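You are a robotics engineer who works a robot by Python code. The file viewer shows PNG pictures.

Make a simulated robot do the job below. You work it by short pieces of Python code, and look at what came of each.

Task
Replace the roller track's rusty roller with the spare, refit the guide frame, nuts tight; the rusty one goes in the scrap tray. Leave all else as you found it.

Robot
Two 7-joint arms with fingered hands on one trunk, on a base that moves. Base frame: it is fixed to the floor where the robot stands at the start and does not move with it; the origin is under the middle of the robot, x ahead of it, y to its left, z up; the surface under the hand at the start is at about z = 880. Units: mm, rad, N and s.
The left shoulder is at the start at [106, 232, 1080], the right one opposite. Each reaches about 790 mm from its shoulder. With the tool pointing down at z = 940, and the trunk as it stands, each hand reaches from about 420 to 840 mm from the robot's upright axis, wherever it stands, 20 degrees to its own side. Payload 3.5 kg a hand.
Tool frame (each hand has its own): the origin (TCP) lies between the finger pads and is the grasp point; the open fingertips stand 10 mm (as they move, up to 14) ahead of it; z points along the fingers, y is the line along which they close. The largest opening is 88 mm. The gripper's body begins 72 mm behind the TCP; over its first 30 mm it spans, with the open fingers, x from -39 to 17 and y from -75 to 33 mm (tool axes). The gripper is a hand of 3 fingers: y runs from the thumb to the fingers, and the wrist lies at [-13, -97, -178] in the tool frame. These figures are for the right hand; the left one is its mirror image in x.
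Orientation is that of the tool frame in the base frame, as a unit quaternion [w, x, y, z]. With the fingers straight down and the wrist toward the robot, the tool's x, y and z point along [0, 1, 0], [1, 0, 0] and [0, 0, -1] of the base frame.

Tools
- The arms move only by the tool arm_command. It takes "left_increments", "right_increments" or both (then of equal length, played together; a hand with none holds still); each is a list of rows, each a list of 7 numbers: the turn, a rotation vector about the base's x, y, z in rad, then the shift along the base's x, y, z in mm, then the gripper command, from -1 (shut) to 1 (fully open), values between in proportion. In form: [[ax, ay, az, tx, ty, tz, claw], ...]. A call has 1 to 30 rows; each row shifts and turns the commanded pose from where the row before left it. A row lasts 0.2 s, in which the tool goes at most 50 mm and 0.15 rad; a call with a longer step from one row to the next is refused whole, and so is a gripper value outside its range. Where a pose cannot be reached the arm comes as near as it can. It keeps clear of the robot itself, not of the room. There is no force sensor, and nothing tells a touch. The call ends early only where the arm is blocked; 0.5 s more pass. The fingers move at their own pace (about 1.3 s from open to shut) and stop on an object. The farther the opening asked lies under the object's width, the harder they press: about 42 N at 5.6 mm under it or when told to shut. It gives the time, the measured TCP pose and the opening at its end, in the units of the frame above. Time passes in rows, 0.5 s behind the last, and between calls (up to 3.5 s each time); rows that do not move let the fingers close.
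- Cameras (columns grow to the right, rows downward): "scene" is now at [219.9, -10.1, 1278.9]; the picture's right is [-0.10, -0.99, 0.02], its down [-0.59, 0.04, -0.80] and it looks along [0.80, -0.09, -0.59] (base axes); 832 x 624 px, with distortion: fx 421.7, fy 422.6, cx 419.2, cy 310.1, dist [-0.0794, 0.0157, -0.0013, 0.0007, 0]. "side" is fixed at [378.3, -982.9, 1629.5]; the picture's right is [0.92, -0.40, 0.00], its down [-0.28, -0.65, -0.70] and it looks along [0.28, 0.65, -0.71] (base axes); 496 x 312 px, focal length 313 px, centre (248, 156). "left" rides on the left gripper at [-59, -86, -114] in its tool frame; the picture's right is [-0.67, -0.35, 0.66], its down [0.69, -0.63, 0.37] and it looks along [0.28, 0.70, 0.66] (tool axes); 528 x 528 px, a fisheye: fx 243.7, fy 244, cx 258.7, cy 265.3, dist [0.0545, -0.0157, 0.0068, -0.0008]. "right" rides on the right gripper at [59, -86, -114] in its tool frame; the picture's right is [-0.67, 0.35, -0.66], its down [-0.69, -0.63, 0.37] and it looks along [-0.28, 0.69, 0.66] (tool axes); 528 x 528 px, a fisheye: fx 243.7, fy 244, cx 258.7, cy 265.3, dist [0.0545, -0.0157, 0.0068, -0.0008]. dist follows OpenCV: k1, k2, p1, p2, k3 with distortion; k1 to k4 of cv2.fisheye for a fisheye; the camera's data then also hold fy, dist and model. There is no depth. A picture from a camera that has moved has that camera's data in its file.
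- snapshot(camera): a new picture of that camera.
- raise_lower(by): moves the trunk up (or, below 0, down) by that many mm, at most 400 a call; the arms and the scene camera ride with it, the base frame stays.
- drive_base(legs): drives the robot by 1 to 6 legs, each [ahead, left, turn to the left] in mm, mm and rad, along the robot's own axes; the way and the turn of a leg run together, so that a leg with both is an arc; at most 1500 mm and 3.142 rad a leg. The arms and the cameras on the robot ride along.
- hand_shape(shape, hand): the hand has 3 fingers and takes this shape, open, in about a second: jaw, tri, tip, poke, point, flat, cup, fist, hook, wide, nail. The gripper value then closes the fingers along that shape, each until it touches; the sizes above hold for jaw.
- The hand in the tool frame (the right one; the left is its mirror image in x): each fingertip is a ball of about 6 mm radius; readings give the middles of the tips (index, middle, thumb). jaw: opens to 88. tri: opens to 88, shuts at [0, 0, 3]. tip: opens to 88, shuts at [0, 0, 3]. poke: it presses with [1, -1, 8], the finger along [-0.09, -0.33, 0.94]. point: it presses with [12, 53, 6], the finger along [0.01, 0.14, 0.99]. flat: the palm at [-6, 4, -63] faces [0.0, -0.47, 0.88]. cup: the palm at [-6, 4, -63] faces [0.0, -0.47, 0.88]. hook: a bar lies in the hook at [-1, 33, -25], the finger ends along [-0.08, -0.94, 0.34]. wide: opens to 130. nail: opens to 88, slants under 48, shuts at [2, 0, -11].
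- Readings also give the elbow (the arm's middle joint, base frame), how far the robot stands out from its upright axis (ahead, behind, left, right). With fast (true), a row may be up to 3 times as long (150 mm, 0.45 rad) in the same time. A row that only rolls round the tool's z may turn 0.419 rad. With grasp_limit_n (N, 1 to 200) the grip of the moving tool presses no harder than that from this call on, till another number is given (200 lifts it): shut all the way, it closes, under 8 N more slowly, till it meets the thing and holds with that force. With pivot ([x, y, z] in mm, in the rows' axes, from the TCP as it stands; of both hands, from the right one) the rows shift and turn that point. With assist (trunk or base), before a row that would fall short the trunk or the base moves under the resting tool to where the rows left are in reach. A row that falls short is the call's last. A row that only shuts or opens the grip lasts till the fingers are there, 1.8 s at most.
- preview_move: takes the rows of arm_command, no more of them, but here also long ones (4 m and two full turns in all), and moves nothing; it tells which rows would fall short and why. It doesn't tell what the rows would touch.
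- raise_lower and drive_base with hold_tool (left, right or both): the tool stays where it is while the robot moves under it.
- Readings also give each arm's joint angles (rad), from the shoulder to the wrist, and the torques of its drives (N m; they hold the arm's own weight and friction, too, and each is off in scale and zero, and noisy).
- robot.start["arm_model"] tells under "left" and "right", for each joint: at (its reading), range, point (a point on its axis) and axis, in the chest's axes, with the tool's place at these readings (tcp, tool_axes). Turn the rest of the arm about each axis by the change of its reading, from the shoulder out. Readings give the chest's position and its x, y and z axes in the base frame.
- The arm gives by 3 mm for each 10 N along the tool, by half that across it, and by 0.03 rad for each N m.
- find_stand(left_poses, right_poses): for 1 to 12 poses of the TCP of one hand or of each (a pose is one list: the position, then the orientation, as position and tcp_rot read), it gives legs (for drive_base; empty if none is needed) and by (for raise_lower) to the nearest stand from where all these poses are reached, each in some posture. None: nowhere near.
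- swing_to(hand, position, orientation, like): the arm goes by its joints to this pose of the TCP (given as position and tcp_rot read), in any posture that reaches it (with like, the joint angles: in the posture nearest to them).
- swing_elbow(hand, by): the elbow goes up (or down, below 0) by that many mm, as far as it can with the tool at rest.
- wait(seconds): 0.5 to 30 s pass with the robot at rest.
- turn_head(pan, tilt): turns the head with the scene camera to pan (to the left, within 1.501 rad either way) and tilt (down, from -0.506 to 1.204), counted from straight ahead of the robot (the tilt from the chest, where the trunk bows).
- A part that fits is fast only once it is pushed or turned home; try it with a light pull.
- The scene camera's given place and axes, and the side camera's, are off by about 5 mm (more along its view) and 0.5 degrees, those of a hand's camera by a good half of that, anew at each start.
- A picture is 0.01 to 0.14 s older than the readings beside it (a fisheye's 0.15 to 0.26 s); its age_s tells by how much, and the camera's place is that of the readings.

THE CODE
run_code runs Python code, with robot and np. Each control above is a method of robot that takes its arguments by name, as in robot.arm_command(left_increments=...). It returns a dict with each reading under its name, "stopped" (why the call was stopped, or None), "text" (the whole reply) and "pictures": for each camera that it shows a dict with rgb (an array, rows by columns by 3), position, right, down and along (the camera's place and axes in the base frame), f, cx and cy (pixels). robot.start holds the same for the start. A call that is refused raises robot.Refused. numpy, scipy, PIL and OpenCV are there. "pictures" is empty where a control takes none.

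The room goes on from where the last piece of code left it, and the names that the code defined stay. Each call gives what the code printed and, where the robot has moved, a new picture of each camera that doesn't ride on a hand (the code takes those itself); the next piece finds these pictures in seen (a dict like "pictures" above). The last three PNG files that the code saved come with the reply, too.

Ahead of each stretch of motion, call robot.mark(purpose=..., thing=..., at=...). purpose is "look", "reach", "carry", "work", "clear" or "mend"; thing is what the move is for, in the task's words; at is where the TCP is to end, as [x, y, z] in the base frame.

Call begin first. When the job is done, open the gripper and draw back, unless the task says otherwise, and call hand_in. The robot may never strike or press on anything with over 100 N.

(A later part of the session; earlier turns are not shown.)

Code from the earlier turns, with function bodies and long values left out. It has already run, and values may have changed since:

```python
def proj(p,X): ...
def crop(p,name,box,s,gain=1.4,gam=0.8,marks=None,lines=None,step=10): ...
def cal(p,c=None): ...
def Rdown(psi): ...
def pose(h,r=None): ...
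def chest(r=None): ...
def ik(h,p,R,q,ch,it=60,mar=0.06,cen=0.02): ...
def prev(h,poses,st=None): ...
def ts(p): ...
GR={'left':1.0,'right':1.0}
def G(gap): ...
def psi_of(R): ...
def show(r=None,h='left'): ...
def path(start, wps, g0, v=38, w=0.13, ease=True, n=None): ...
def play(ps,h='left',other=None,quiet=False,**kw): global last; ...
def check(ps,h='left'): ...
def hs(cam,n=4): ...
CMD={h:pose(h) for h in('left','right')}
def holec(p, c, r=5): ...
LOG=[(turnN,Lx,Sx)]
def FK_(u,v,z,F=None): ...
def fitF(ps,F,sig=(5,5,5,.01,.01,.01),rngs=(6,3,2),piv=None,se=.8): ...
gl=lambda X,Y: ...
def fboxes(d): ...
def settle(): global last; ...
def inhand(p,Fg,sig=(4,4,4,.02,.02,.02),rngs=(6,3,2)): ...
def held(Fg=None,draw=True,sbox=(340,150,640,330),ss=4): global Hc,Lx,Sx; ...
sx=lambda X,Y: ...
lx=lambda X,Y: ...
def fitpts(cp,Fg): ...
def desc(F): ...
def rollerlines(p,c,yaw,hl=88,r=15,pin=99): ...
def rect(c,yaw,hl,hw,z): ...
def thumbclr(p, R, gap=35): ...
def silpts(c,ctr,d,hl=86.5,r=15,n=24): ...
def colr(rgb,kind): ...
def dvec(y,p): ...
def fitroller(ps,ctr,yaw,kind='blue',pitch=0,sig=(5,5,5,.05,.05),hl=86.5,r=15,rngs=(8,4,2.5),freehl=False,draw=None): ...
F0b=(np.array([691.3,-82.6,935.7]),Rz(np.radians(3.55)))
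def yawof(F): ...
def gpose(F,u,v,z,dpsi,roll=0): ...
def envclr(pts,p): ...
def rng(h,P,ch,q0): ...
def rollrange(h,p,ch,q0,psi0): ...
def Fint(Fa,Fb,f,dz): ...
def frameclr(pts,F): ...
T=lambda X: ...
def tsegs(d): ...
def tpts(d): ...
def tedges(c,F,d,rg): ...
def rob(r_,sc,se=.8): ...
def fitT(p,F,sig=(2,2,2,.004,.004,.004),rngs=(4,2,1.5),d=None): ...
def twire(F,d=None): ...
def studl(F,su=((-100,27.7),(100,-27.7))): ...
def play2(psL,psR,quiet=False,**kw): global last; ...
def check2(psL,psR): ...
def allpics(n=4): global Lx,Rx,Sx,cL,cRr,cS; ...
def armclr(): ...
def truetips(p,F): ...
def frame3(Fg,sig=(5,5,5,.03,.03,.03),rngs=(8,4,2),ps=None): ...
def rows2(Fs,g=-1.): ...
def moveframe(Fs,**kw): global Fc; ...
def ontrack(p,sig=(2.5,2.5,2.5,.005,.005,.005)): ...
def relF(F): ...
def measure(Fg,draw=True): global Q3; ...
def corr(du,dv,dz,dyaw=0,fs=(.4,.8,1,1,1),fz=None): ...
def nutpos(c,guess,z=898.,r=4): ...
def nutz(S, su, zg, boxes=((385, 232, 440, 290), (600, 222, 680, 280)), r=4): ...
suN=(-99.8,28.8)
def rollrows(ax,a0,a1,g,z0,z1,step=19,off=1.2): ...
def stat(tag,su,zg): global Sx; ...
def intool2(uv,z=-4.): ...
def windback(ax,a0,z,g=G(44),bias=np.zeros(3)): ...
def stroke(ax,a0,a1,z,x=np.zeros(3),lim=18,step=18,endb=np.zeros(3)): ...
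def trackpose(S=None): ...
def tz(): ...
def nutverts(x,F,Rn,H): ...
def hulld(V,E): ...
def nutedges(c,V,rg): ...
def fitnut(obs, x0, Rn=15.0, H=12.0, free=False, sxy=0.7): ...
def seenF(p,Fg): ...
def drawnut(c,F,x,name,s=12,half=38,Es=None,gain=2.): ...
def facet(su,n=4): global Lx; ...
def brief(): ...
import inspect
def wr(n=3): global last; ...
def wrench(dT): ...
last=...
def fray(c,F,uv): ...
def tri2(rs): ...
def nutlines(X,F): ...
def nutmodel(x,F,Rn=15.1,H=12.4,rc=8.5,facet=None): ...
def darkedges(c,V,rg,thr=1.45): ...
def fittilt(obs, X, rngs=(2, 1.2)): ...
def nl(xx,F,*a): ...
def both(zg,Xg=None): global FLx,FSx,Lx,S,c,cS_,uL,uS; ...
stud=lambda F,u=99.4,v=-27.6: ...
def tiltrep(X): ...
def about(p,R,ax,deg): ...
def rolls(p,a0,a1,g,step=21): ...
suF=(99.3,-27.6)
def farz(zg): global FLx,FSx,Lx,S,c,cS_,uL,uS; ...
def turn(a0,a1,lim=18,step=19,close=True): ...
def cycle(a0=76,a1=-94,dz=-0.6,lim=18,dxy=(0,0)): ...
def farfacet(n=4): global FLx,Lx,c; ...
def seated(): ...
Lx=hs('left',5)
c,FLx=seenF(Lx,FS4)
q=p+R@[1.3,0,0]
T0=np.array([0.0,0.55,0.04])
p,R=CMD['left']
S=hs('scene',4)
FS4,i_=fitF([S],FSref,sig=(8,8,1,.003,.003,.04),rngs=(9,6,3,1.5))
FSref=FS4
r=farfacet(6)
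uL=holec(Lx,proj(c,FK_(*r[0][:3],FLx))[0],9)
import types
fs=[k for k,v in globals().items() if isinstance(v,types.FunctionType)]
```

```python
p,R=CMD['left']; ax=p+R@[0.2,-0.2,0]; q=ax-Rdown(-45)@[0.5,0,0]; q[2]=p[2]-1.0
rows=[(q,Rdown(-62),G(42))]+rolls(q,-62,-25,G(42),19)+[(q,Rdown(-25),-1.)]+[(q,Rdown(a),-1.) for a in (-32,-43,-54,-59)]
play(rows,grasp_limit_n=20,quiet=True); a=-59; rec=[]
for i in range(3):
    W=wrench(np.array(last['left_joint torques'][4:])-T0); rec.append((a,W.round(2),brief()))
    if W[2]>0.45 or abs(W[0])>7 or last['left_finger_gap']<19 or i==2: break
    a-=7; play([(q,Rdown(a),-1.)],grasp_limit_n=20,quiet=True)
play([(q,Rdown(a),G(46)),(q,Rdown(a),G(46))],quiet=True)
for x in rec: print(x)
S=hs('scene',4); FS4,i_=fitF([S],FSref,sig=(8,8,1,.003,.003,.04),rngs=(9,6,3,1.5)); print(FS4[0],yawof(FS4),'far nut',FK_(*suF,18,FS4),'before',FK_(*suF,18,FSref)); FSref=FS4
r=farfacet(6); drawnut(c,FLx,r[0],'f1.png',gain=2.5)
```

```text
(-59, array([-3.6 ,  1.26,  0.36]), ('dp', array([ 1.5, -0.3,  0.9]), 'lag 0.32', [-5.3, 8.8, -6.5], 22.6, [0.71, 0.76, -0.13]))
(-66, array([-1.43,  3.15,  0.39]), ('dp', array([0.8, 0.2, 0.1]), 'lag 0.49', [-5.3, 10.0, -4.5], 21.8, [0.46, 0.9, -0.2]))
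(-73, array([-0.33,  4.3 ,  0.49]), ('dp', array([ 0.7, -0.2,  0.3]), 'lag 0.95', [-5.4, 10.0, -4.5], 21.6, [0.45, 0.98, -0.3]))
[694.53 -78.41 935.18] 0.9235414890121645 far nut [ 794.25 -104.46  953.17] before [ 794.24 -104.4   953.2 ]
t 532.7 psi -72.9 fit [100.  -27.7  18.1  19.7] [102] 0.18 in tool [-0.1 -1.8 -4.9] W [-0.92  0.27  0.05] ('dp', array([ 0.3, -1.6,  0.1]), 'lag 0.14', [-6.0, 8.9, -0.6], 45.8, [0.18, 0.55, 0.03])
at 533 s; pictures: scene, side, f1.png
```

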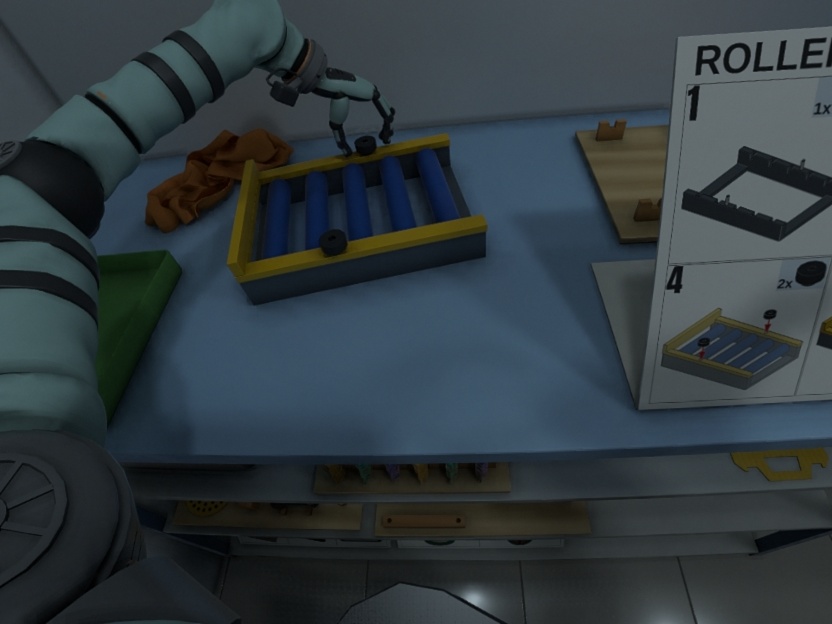

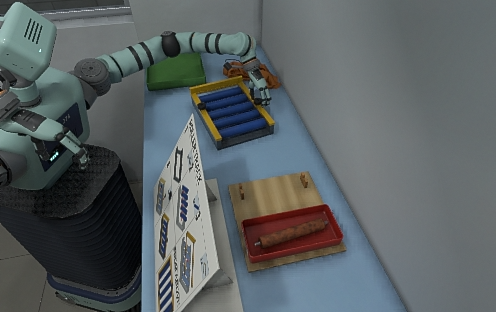

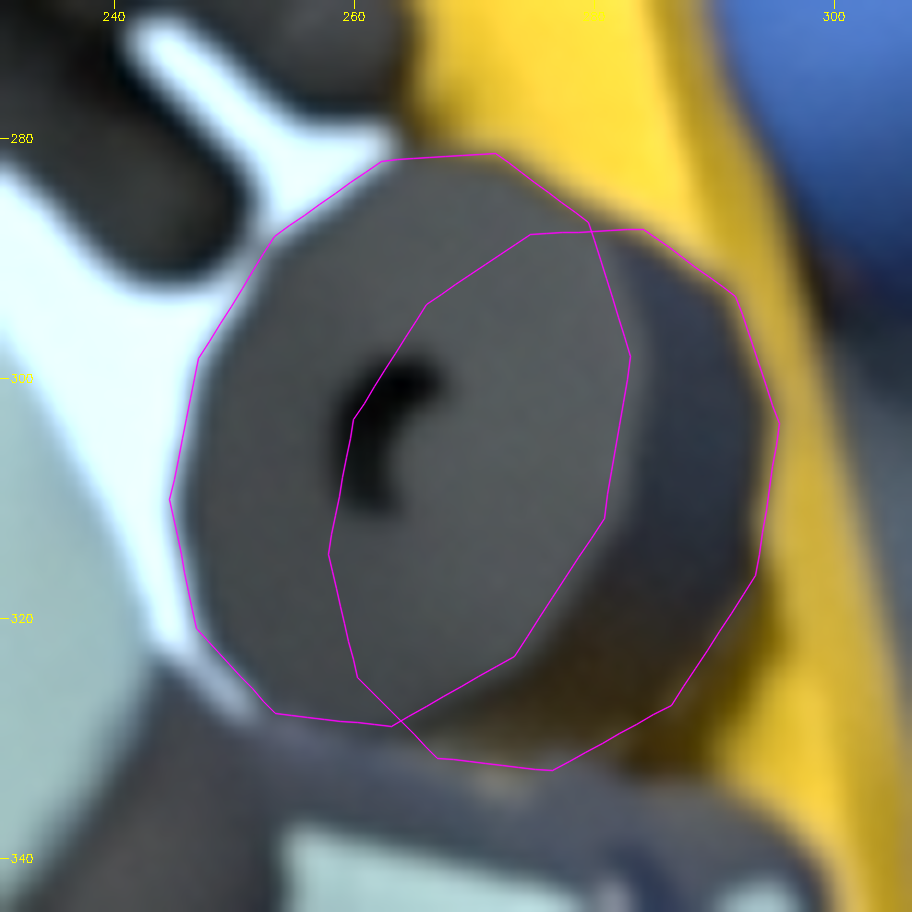

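```python
def snug(q,a0,lim,goal,first=34,nmax=4):
    ac=psi_of(CMD['left'][1]); rows=[]
    if abs(ac-a0)>1: rows=[(q,Rdown(ac+np.clip(a0-ac,-7,7)),G(42))]+rolls(q,ac+np.clip(a0-ac,-7,7),a0,G(42),19)
    rows+=[(q,Rdown(a0),-1.)]+[(q,Rdown(a0-first*f),-1.) for f in (.2,.53,.85,1)]
    play(rows,grasp_limit_n=lim,quiet=True); a=a0-first; rec=[]
    for i in range(nmax):
        W=wrench(np.array(last['left_joint torques'][4:])-T0); rec.append((a,W.round(2),brief()))
        if W[2]>goal or abs(W[0])>8.5 or last['left_finger_gap']<17 or i==nmax-1 or last['stopped']: break
        a-=7; play([(q,Rdown(a),-1.)],grasp_limit_n=lim,quiet=True)
    play([(q,Rdown(a),G(46)),(q,Rdown(a),G(46))],quiet=True)
    for x in rec: print(x)
q=CMD['left'][0].copy()
snug(q,-25,27,0.62)
S=hs('scene',4); FS4,i_=fitF([S],FSref,sig=(8,8,1,.003,.003,.04),rngs=(9,6,3,1.5)); print(FS4[0],yawof(FS4),'far nut',FK_(*suF,18,FS4),'before',FK_(*suF,18,FSref)); FSref=FS4
r=farfacet(6); drawnut(c,FLx,r[0],'f1.png',gain=2.5)
```

```text
(-59, array([-1.56,  4.04,  0.33]), ('dp', array([0.1, 1.1, 1.1]), 'lag 0.43', [-1.8, 9.8, -6.0], 22.1, [0.41, 1.13, -0.14]))
(-66, array([-2.31,  4.92,  0.41]), ('dp', array([0.5, 1.2, 1. ]), 'lag 0.49', [-1.5, 9.8, -4.7], 22.2, [0.71, 1.18, -0.17]))
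(-73, array([1.68, 7.19, 0.53]), ('dp', array([-0.8, -0.5,  1. ]), 'lag 0.72', [-10.2, 9.8, -3.2], 20.4, [0.36, 1.45, -0.36]))
(-80, array([5.33, 7.72, 0.7 ]), ('dp', array([-1.5, -1. ,  0.4]), 'lag 0.78', [-7.1, 10.9, -3.2], 20.8, [0.1, 1.55, -0.6]))
[694.5  -78.4  935.21] 0.9592824434207967 far nut [ 794.24 -104.4   953.17] before [ 794.25 -104.46  953.17]
t 539.7 psi -80.0 fit [ 99.8 -27.3  18.3  10.9] [107] 0.27 in tool [ 1.  -3.  -4.9] W [-1.46  0.24  0.04] ('dp', array([-0.1, -1.9,  0.9]), 'lag -0.02', [-5.4, 8.8, 0.0], 46.1, [0.25, 0.5, 0.05])
at 540 s; pictures: scene, side, f1.png
```

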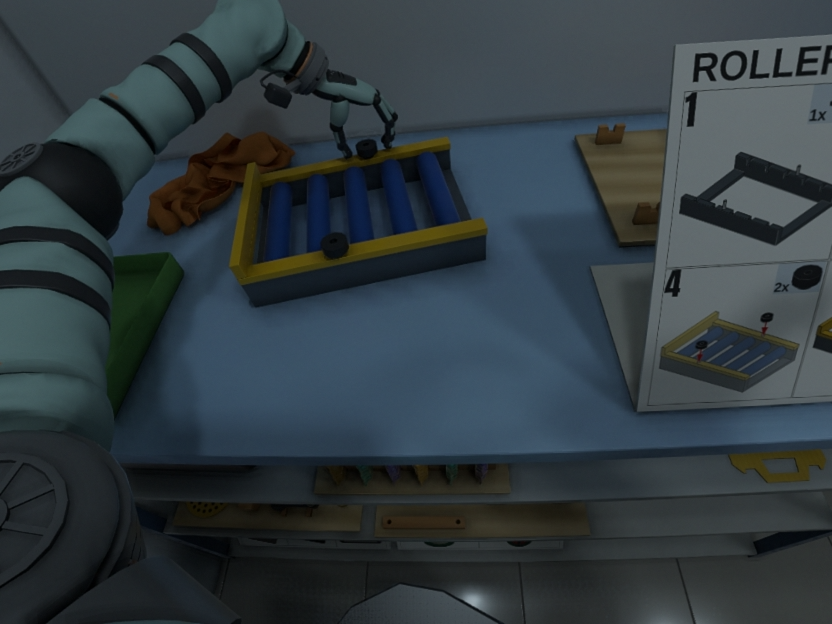

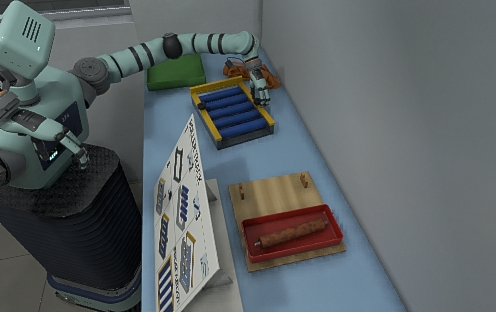

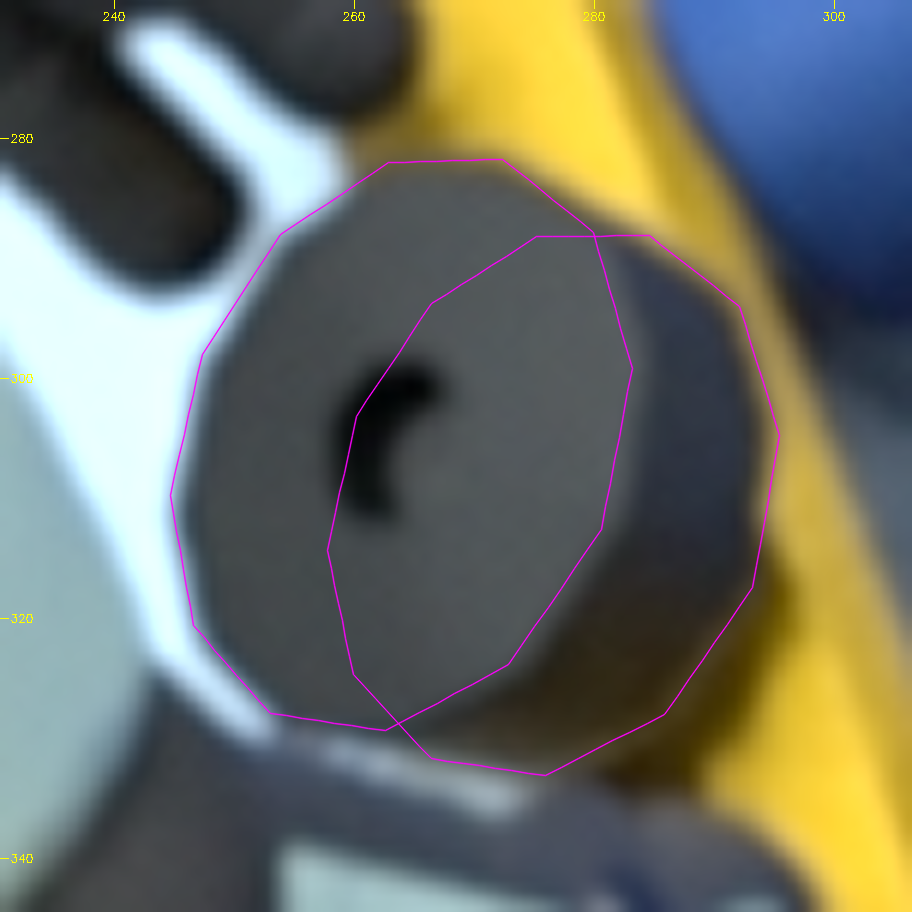

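```python
nN=FK_(*suN,18,FSref); nF=FK_(*suF,18,FSref); p,R=CMD['left']; bias=p-nF; print(nN,nF,bias)
qN=nN+[0.3,-0.8,0]; qN[2]=972.
wps=[(p+[0,0,26],Rdown(-78),G(44)),(np.array([740,-92,984.]),Rdown(-62),G(44)),(np.array([625,-60,982.]),Rdown(-30),G(44)),(qN,Rdown(-25),G(44))]
ps=path(CMD['left'],wps,GR['left'],v=26,w=0.13); print(len(ps),check(ps))
for a in(-25,-80):
    q_,e,pts=ik('left',qN-[0,0,24],Rdown(a),last['left_joint angles'],chest(),100,cen=0); print(a,round(e,2),ts(pts[3]),np.round(envclr(pts,qN)))
print(prev('left',[(w_[0],w_[1]) for w_ in wps]+[(qN-[0,0,24],Rdown(a)) for a in(-25,-55,-82)]))
robot.mark(purpose='reach',thing='near nut',at=[float(qN[0]),float(qN[1]),949.])
play(ps+[ps[-1]]); armclr()
Lx=hs('left',5); c,FLx=seenF(Lx,FSref); r=fitnut([(c,FLx)],np.array([suN[0],suN[1],18.3]),15.32,12.9,sxy=.5); p,R=pose('left'); print(r[:3],'in tool',R.T@(FK_(*r[0][:3],FLx)-p)); drawnut(c,FLx,r[0],'f1.png',gain=2.5)
```

```text
[594.22 -51.34 953.25] [ 794.24 -104.4   953.17] [-0.01 -1.44 -5.57]
12 None
-25 0.0 [ 413.  361. 1164.] [199.  75. 286.]
-80 0.0 [ 394.  370. 1172.] [190.  75. 289.]
([], '')
t 542.6 left p [595.  -53.1 970.9] psi -25.1 dp [ 0.48 -0.96 -1.1 ] dr [ 0.03 -0.25 -0.07] gap 43.3 stop None
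   tips [[-5.0, 27.7, 2.7], [9.2, 28.1, 4.2], [0.6, -28.6, 3.0]] q [1.51, 1.918, -1.077, 2.389, 1.716, -1.419, 1.623] elb [463.7, 283.4, 1167.4] tq [8.56, 4.66, 5.52, -3.27, -0.32, 0.06, -0.01] chest [74.4, -71.7, 1068.1]
left elbow [ 405.  364. 1168.] wall,bench,card [196. 101. 286.]
right elbow [   8. -546. 1245.] wall,bench,card [847. 351. 212.]
(array([-100.02,   28.74,   18.97,   23.25,   15.32,   12.9 ]), [94], 0.13) in tool [ 0.5  -2.94 17.62]
at 543 s; pictures: scene, side, f1.png
```

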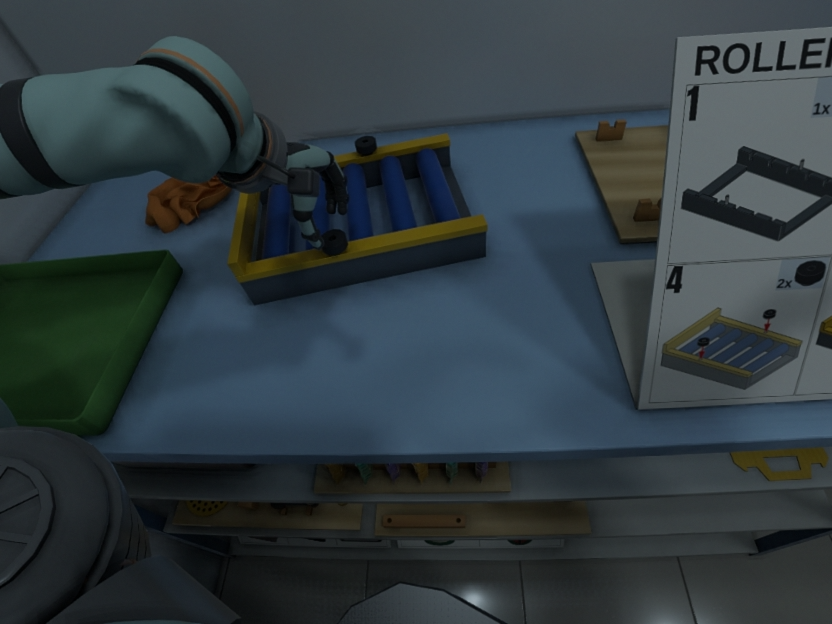

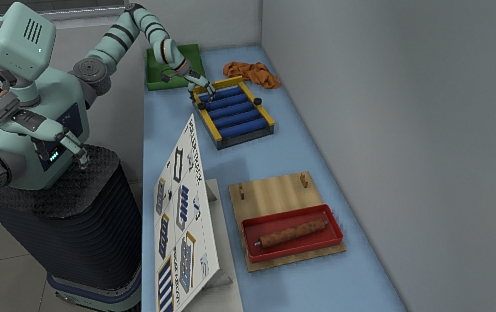

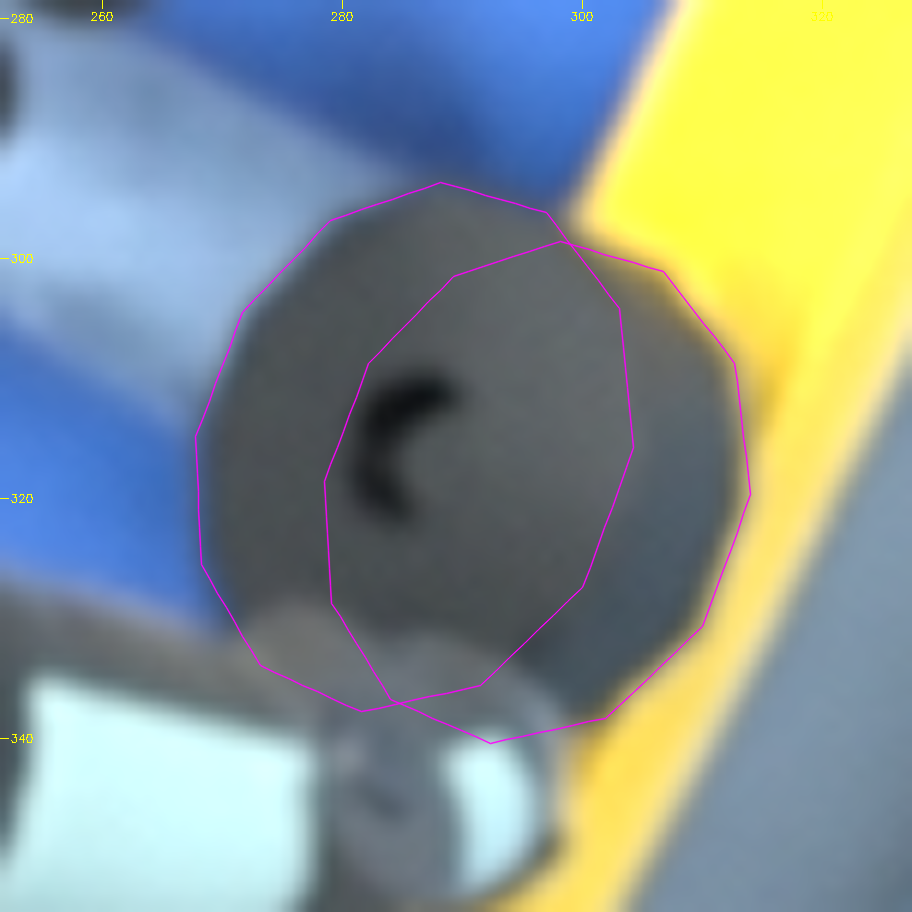

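```python
p,R=CMD['left']; q=p+R@[0.3,-1.8,0]; q[2]=p[2]-22.6
ps=path(CMD['left'],[(q,R,G(44))],GR['left'],v=9,n=4)
play(ps+[ps[-1]])
def nearfacet(n=5):
    global Lx,c,FLx
    Lx=hs('left',n); c,FLx=seenF(Lx,FSref); r=fitnut([(c,FLx)],np.array([suN[0],suN[1],18.3]),15.32,12.9,sxy=.5); p,R=pose('left'); uL=holec(Lx,proj(c,FK_(*r[0][:3],FLx))[0],9)
    print(r[0][:4],r[1:3],'in tool',R.T@(FK_(*r[0][:3],FLx)-p),uL,intool2(uL)); drawnut(c,FLx,r[0],'f1.png',gain=2.5); return r
r=nearfacet()
```

```text
t 543.9 left p [591.7 -50.8 949.3] psi -25.1 dp [-1.32  0.31 -0.1 ] dr [ 0.03 -0.25 -0.07] gap 43.3 stop None
   tips [[-5.0, 27.7, 2.7], [9.2, 28.1, 4.2], [0.6, -28.6, 3.0]] q [1.459, 1.915, -1.105, 2.417, 1.621, -1.365, 1.651] elb [462.2, 285.2, 1165.3] tq [7.61, 4.25, 5.23, -2.83, -0.41, 0.09, 0.03] chest [74.4, -71.7, 1068.1]
[-99.84  28.93  18.44  25.47] ([92], 0.21) in tool [-0.21  0.43 -3.51] [265.07 302.25] [-1.6  -1.94 -4.  ]
at 544 s; pictures: scene, side, f1.png
```

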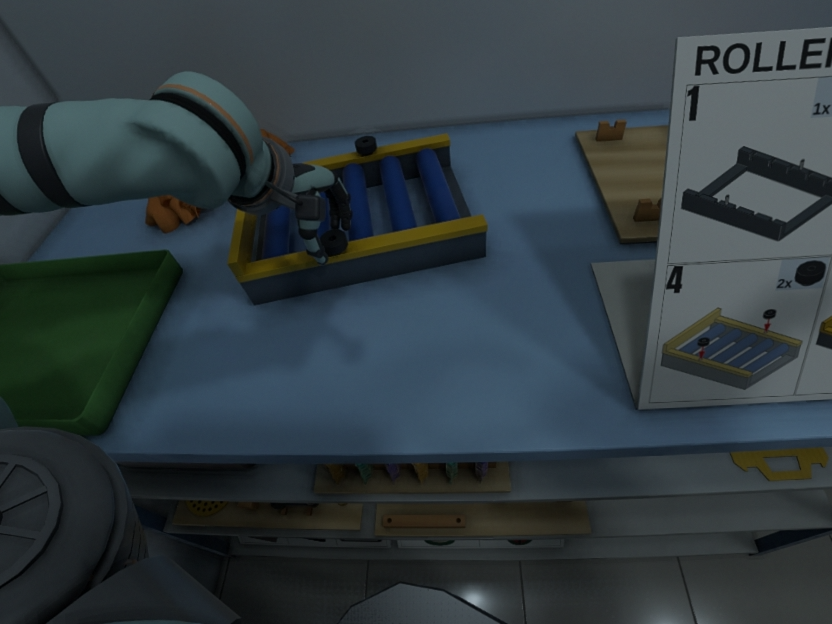

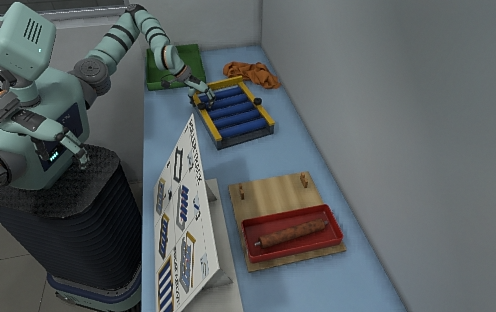

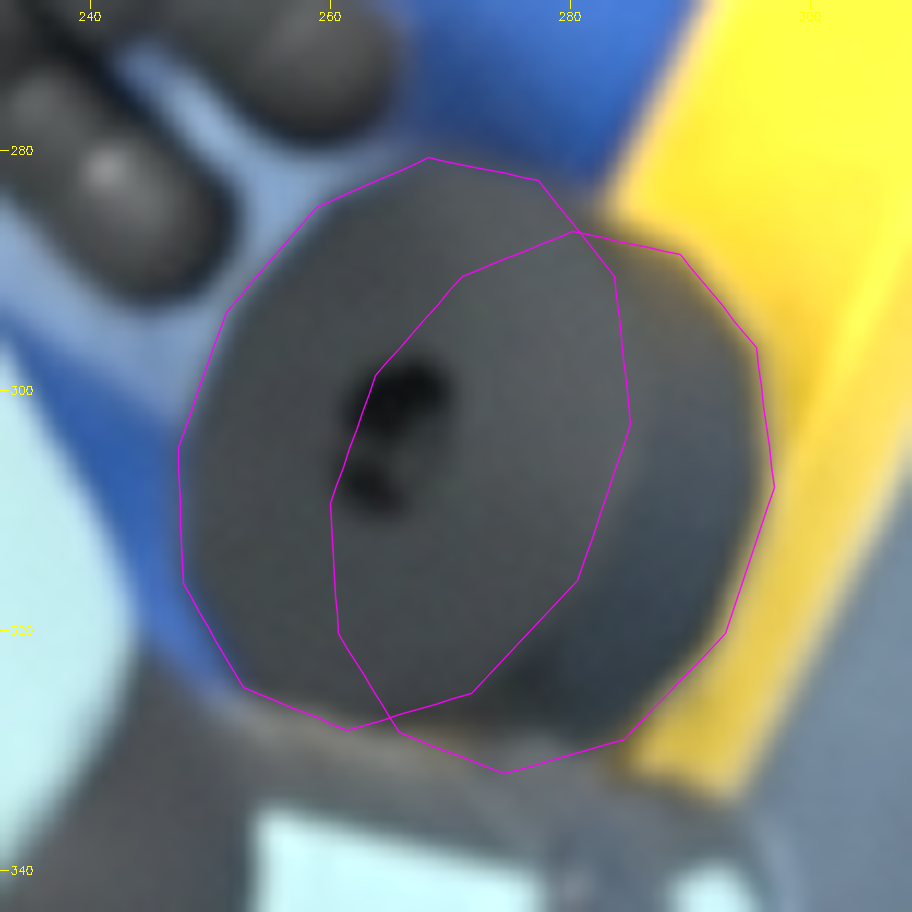

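```python
p,R=CMD['left']; q=p+R@[-0.8,0.3,0]; q[2]-=1.8
T0=np.array([-0.36,0.08,0.01])
robot.mark(purpose='work',thing='near nut: tighten it',at=[float(v) for v in q])
_play=play
def snug2(q,a0,lim,goal,first=38,nmax=4):
    rows=[(q,Rdown(a0),G(42)),(q,Rdown(a0),-1.)]+[(q,Rdown(a0-first*f),-1.) for f in (.2,.53,.85,1)]
    play(rows,grasp_limit_n=lim,quiet=True); a=a0-first; rec=[]
    for i in range(nmax):
        Tb=T0+np.array([0.3,0.3,0.])*(a0-a)/50
        W=wrench(np.array(last['left_joint torques'][4:])-Tb); rec.append((a,W.round(2),brief()))
        if W[2]>goal or abs(W[0])>8.5 or last['left_finger_gap']<17 or i==nmax-1 or last['stopped']: break
        a-=7; play([(q,Rdown(a),-1.)],grasp_limit_n=lim,quiet=True)
    play([(q,Rdown(a),G(46)),(q,Rdown(a),G(46))],quiet=True)
    for x in rec: print(x)
snug2(q,-25,27,0.62); show()
S=hs('scene',4); FS4,i_=fitF([S],FSref,sig=(8,8,1,.003,.003,.04),rngs=(9,6,3,1.5)); print(FS4[0],yawof(FS4),'near nut',FK_(*suN,18,FS4),'before',FK_(*suN,18,FSref)); FSref=FS4
r=nearfacet(6)
```

```text
(-63, array([-0.22, -0.13,  0.43]), ('dp', array([-1.7, -1.1,  0.6]), 'lag 0.66', [-9.9, 10.2, -9.7], 17.9, [-0.18, 0.24, -0.33]))
(-70, array([7.91, 3.54, 0.38]), ('dp', array([-6. , -1.5,  0.9]), 'lag 0.51', [-7.5, 8.7, -4.4], 18.3, [-1.39, 0.35, -0.49]))
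(-77, array([9.56, 8.48, 0.14]), ('dp', array([-4.4, -0.5,  1.1]), 'lag 0.33', [-3.9, 7.1, 1.7], 15.4, [-1.3, 1.54, -0.3]))
t 549.9 left p [591.5 -51.7 947.6] psi -76.7 dp [-1.45  0.26  0.  ] dr [-0.25  0.2   0.33] gap 45.5 stop None
   tips [[-5.4, 28.9, 2.8], [9.3, 29.3, 3.0], [-0.5, -30.3, 1.5]] q [1.421, 1.993, -1.194, 2.173, 2.232, -0.874, -0.002] elb [445.7, 297.7, 1170.3] tq [7.75, 5.14, 5.92, -2.94, 0.11, 0.59, 0.04] chest [73.4, -71.5, 1068.8]
[711.38 -77.34 935.07] -1.439133708492197 near nut [612.32 -46.11 953.09] before [594.22 -51.34 953.25]
[-99.68  28.62  18.49  20.98] ([39], 0.27) in tool [19.84 -0.64 -5.5 ] [244.84 318.01] [16.34 -0.24 -4.  ]
at 550 s; pictures: scene, side, f1.png
```

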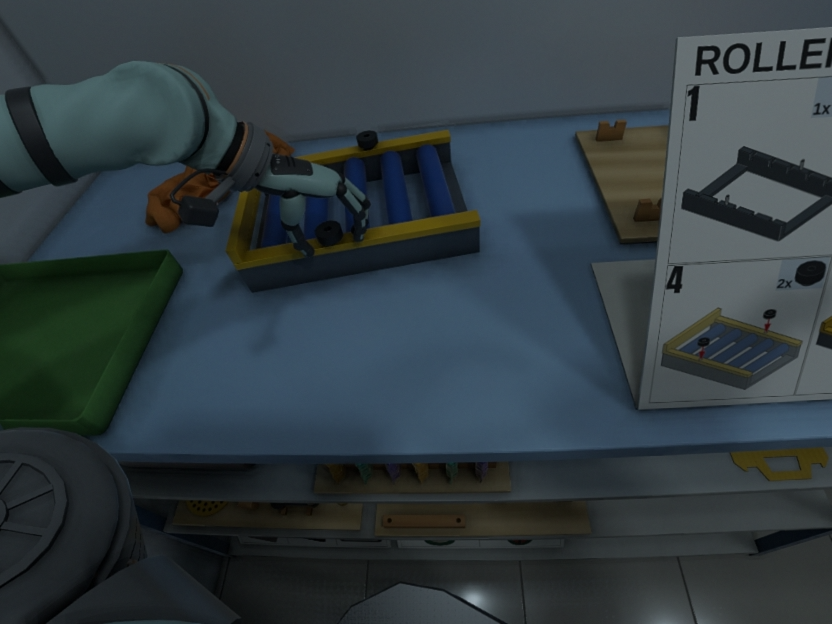

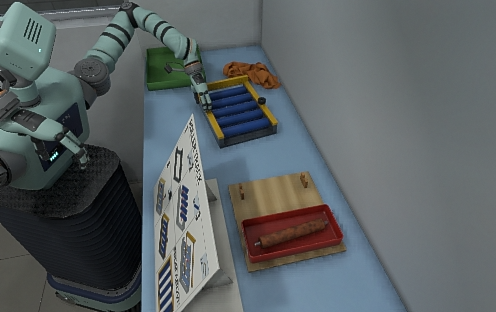

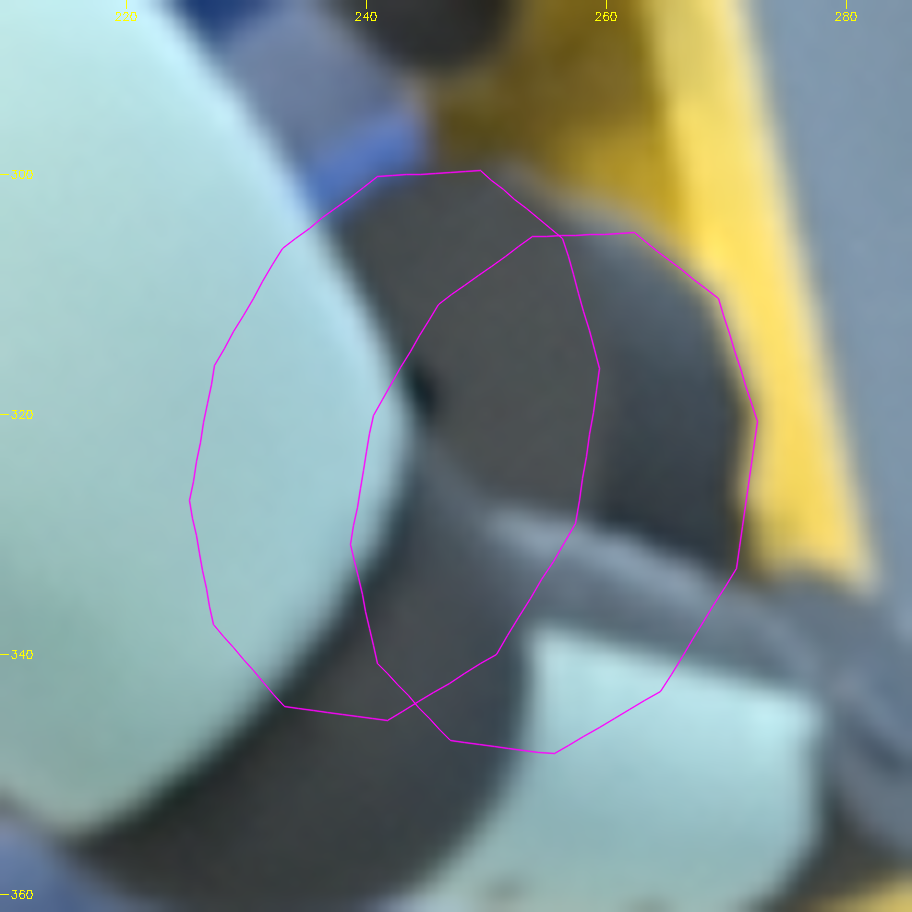

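```python
p,R=CMD['left']; nN2=p+R@np.array([19.6,-0.8,0]); print(nN2,FK_(*suN,18,FSref))
q=nN2-Rdown(32)@[1.8,0,0]; q[2]=p[2]+0.8
rows=[(p+(q-p)*.3,Rdown(-75),G(46)),(p+(q-p)*.75,Rdown(-69),G(46)),(q,Rdown(-61),G(46))]+rolls(q,-61,32,G(46),19)
print(check(rows))
robot.mark(purpose='mend',thing='roller track, slid 20 mm: draw it back by the near nut',at=[float(v) for v in q])
if check(rows) is None:
    play(rows+[rows[-1]]); armclr(); r=nearfacet(6)
```

```text
[611.87 -46.77 947.6 ] [612.32 -46.11 953.09]
None
t 552.5 left p [611.2 -48.1 948.9] psi 31.7 dp [-1.62  0.2   0.5 ] dr [ 0.04 -0.16 -0.25] gap 45.2 stop None
   tips [[-5.4, 28.9, 2.8], [9.3, 29.3, 3.0], [-0.5, -30.3, 1.5]] q [2.0, 1.557, -1.665, 2.231, 2.096, -2.203, 3.019] elb [521.7, 196.0, 1183.4] tq [12.05, 2.09, 5.88, -2.36, -0.36, -0.29, -0.02] chest [73.6, -71.0, 1071.1]
left elbow [ 479.  286. 1183.] wall,bench,card [274.  79. 212.]
right elbow [   7. -546. 1247.] wall,bench,card [846. 353. 212.]
[-99.47  28.69  16.96  14.99] ([49], 0.35) in tool [ 1.96 -0.15 -3.87] [258.05 307.39] [ 4.32 -1.16 -4.  ]
at 553 s; pictures: scene, side, f1.png
```

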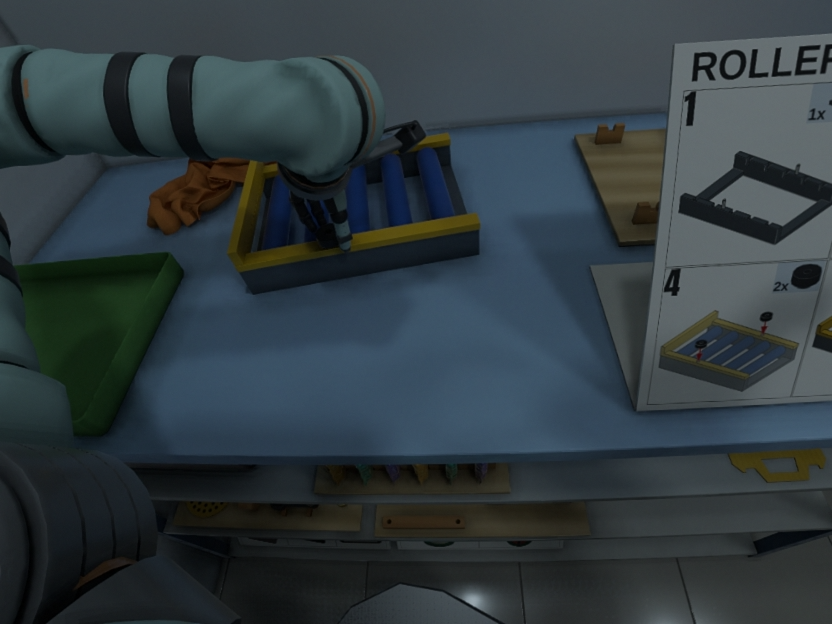

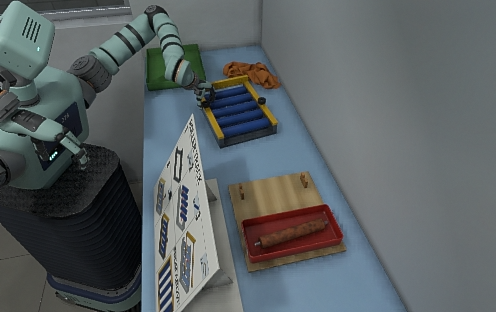

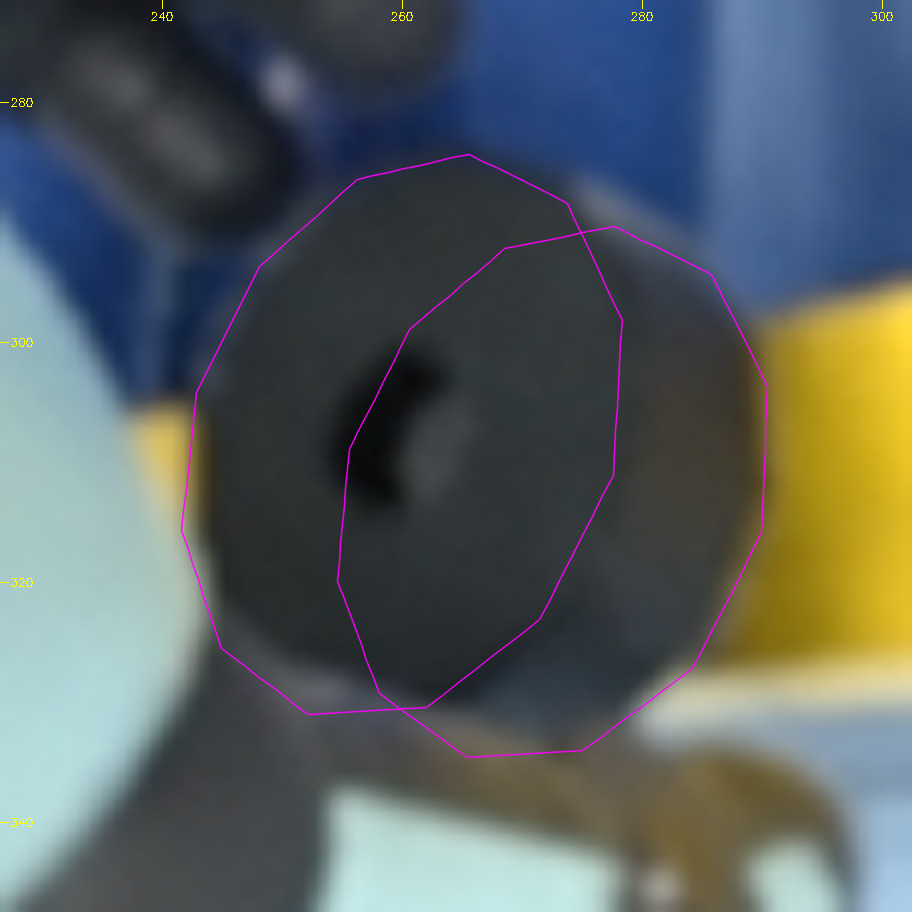

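```python
p,R=CMD['left']; p1=p+R@[1.0,0,0]; d=np.array([-22.4,-13.9,0]); d*=1+3.5/np.linalg.norm(d); q=p1+d
robot.mark(purpose='mend',thing='roller track: draw it back to its old place',at=[float(x) for x in q])
ps=[(p1,R,G(44)),(p1,R,-1.)]+path((p1,R),[(q,Rdown(33),-1.)],-1.,v=7,n=6)
play(ps,grasp_limit_n=20); print(brief())
S=hs('scene',4); Fg=(F0b[0]+[2,0,-.4],F0b[1]); FS4,i_=fitF([S],Fg,sig=(8,8,1,.003,.003,.04),rngs=(9,6,3,1.5)); print(FS4[0],yawof(FS4),i_['n'],i_['med'],'orig',F0b[0],yawof(F0b))
```

```text
t 555.5 left p [589.3 -63.6 949.2] psi 33.1 dp [ 2.38 -0.41  0.8 ] dr [ 0.05 -0.16  0.13] gap 24.0 stop None
   tips [[-6.5, 19.6, 2.7], [10.6, 18.8, 2.8], [-2.3, -17.0, 2.4]] q [2.496, 1.412, -2.215, 2.262, 2.084, -1.936, 3.021] elb [502.5, 160.6, 1242.3] tq [14.37, -2.01, 5.93, 0.22, 1.22, 1.39, -0.17] chest [76.6, -71.8, 1067.2]
('dp', array([ 2.4, -0.4,  0.8]), 'lag 0.13', [-6.5, 10.6, -2.3], 24.0, [1.22, 1.39, -0.17])
[695.76 -84.26 935.21] 2.495814790051944 [182] 0.10533786933282599 orig [691.3 -82.6 935.7] 3.5500000000000003
at 556 s; pictures: scene, side
```

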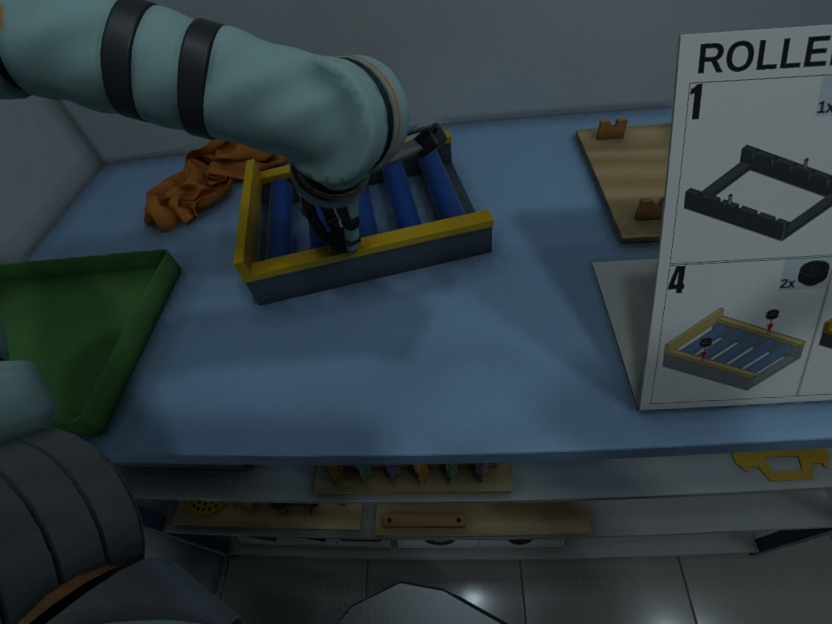

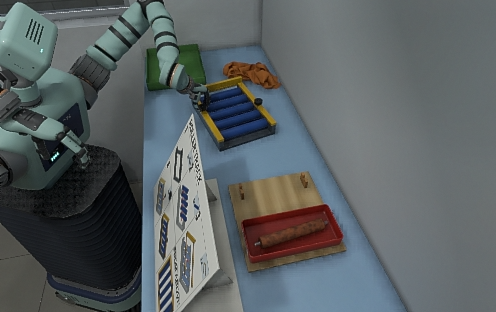

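```python
FSref=FS4; p,R=CMD['left']; pr=pose('left')[0]; p1=np.r_[pr[:2],p[2]]
robot.mark(purpose='clear',thing='near nut',at=[float(p1[0]),float(p1[1]),978.])
q=np.array([p1[0]+2,p1[1],976.])
ps=[(p1,R,G(46)),(p1,R,G(46))]+path((p1,R),[(p1+[0,0,16],Rdown(22),G(46)),(q,Rdown(-10),G(46))],G(46),v=12,w=0.14)
play(ps+[ps[-1]]); armclr(); r=nearfacet(8)
b=fittilt([(c,FLx,holec(Lx,proj(c,FK_(*r[0][:3],FLx))[0],7)+[1.,.5])],r[0][:3]); print(np.degrees(b[1][3:6]))
```

```text
t 557.9 left p [589.7 -64.2 976.1] psi -9.8 dp [-1.6 -0.6  0.1] dr [-0.07  0.09  0.18] gap 46.4 stop None
   tips [[-5.7, 29.5, 2.8], [8.2, 28.7, 3.3], [0.3, -29.0, 3.0]] q [2.417, 1.765, -2.021, 2.388, 1.719, -1.618, 2.066] elb [483.3, 248.9, 1197.7] tq [8.76, -1.84, 5.1, -2.9, -0.54, 0.07, 0.06] chest [72.5, -70.7, 1070.8]
left elbow [ 428.  333. 1198.] wall,bench,card [227. 106. 260.]
right elbow [   6. -546. 1247.] wall,bench,card [846. 354. 214.]
[-99.74  29.65  18.79  21.71] ([86], 0.13) in tool [ 3.76  1.46 22.68] [281.52 315.66] [ -7.1  -16.96  -4.  ]
[-0.79  1.97 22.67]
at 558 s; pictures: scene, side, f1.png
```

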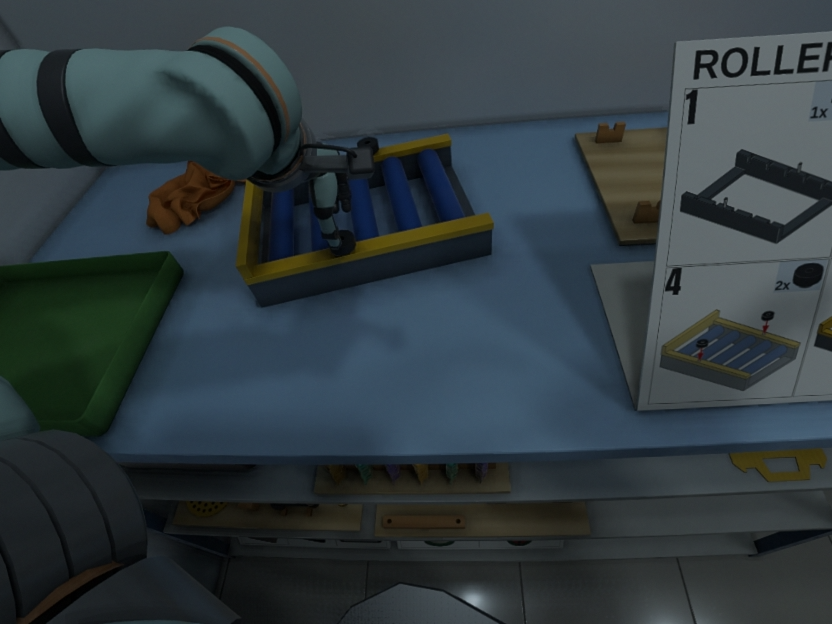

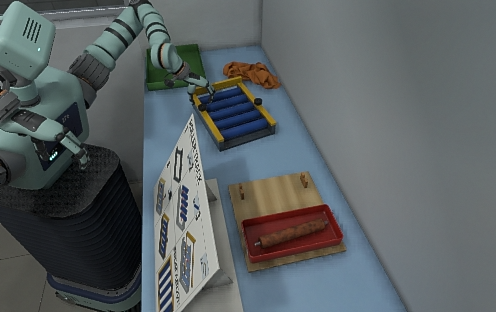

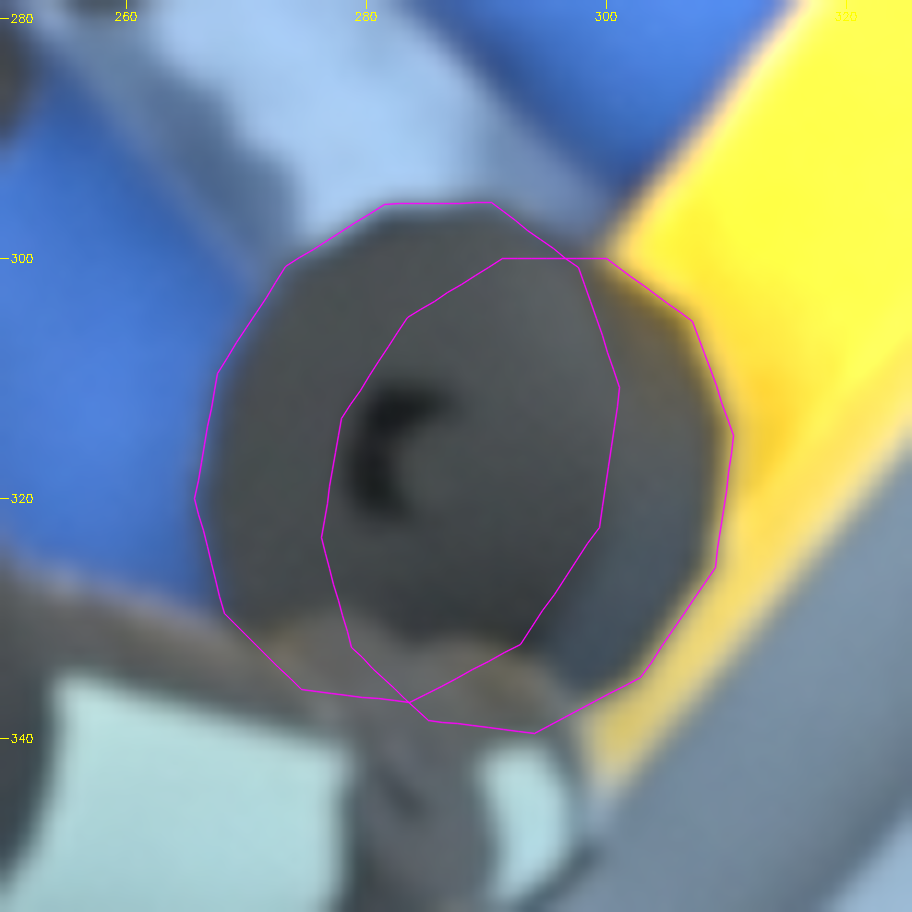

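```python
p,R=CMD['left']; q=np.array([480.,60.,1090.])
wps=[(p+[-8,6,35],Rdown(-12),G(60)),(q,Rdown(-25),1.0)]
ps=path(CMD['left'],wps,GR['left'],v=32,w=0.13); print(len(ps),check(ps))
q_,e,pts=ik('left',q,Rdown(-25),last['left_joint angles'],chest(),100,cen=0); print(round(e,2),ts(pts[3]),np.round(envclr(pts,q)))
robot.mark(purpose='clear',thing='roller track',at=[480.,60.,1090.])
if check(ps) is None:
    play(ps,grasp_limit_n=200); armclr()
S=hs('scene',6); Sd=hs('side',6); Lx=hs('left',4)
crop(cal(S),'a.png',(130,100,520,320),3,gain=2.2,step=50)
crop(cal(Sd),'d.png',(130,30,370,290),4,gain=1.3,step=50)
crop(cal(Lx),'l.png',(60,60,528,528),2,gain=1.4,step=50)
```

```text
9 row 6, 7, 8, 9 (row 6: joint 1, 4 at its end (1 is at the shoulder); short by 19.0 mm and 0.017 rad; another posture of the arm reaches the last pose; with assist the robot looks for a place from which the rows are in reach)
29.66 [ 351.  403. 1100.] [157.  93. 358.]
at 558 s; pictures: scene, side, a.png, d.png, l.png
```

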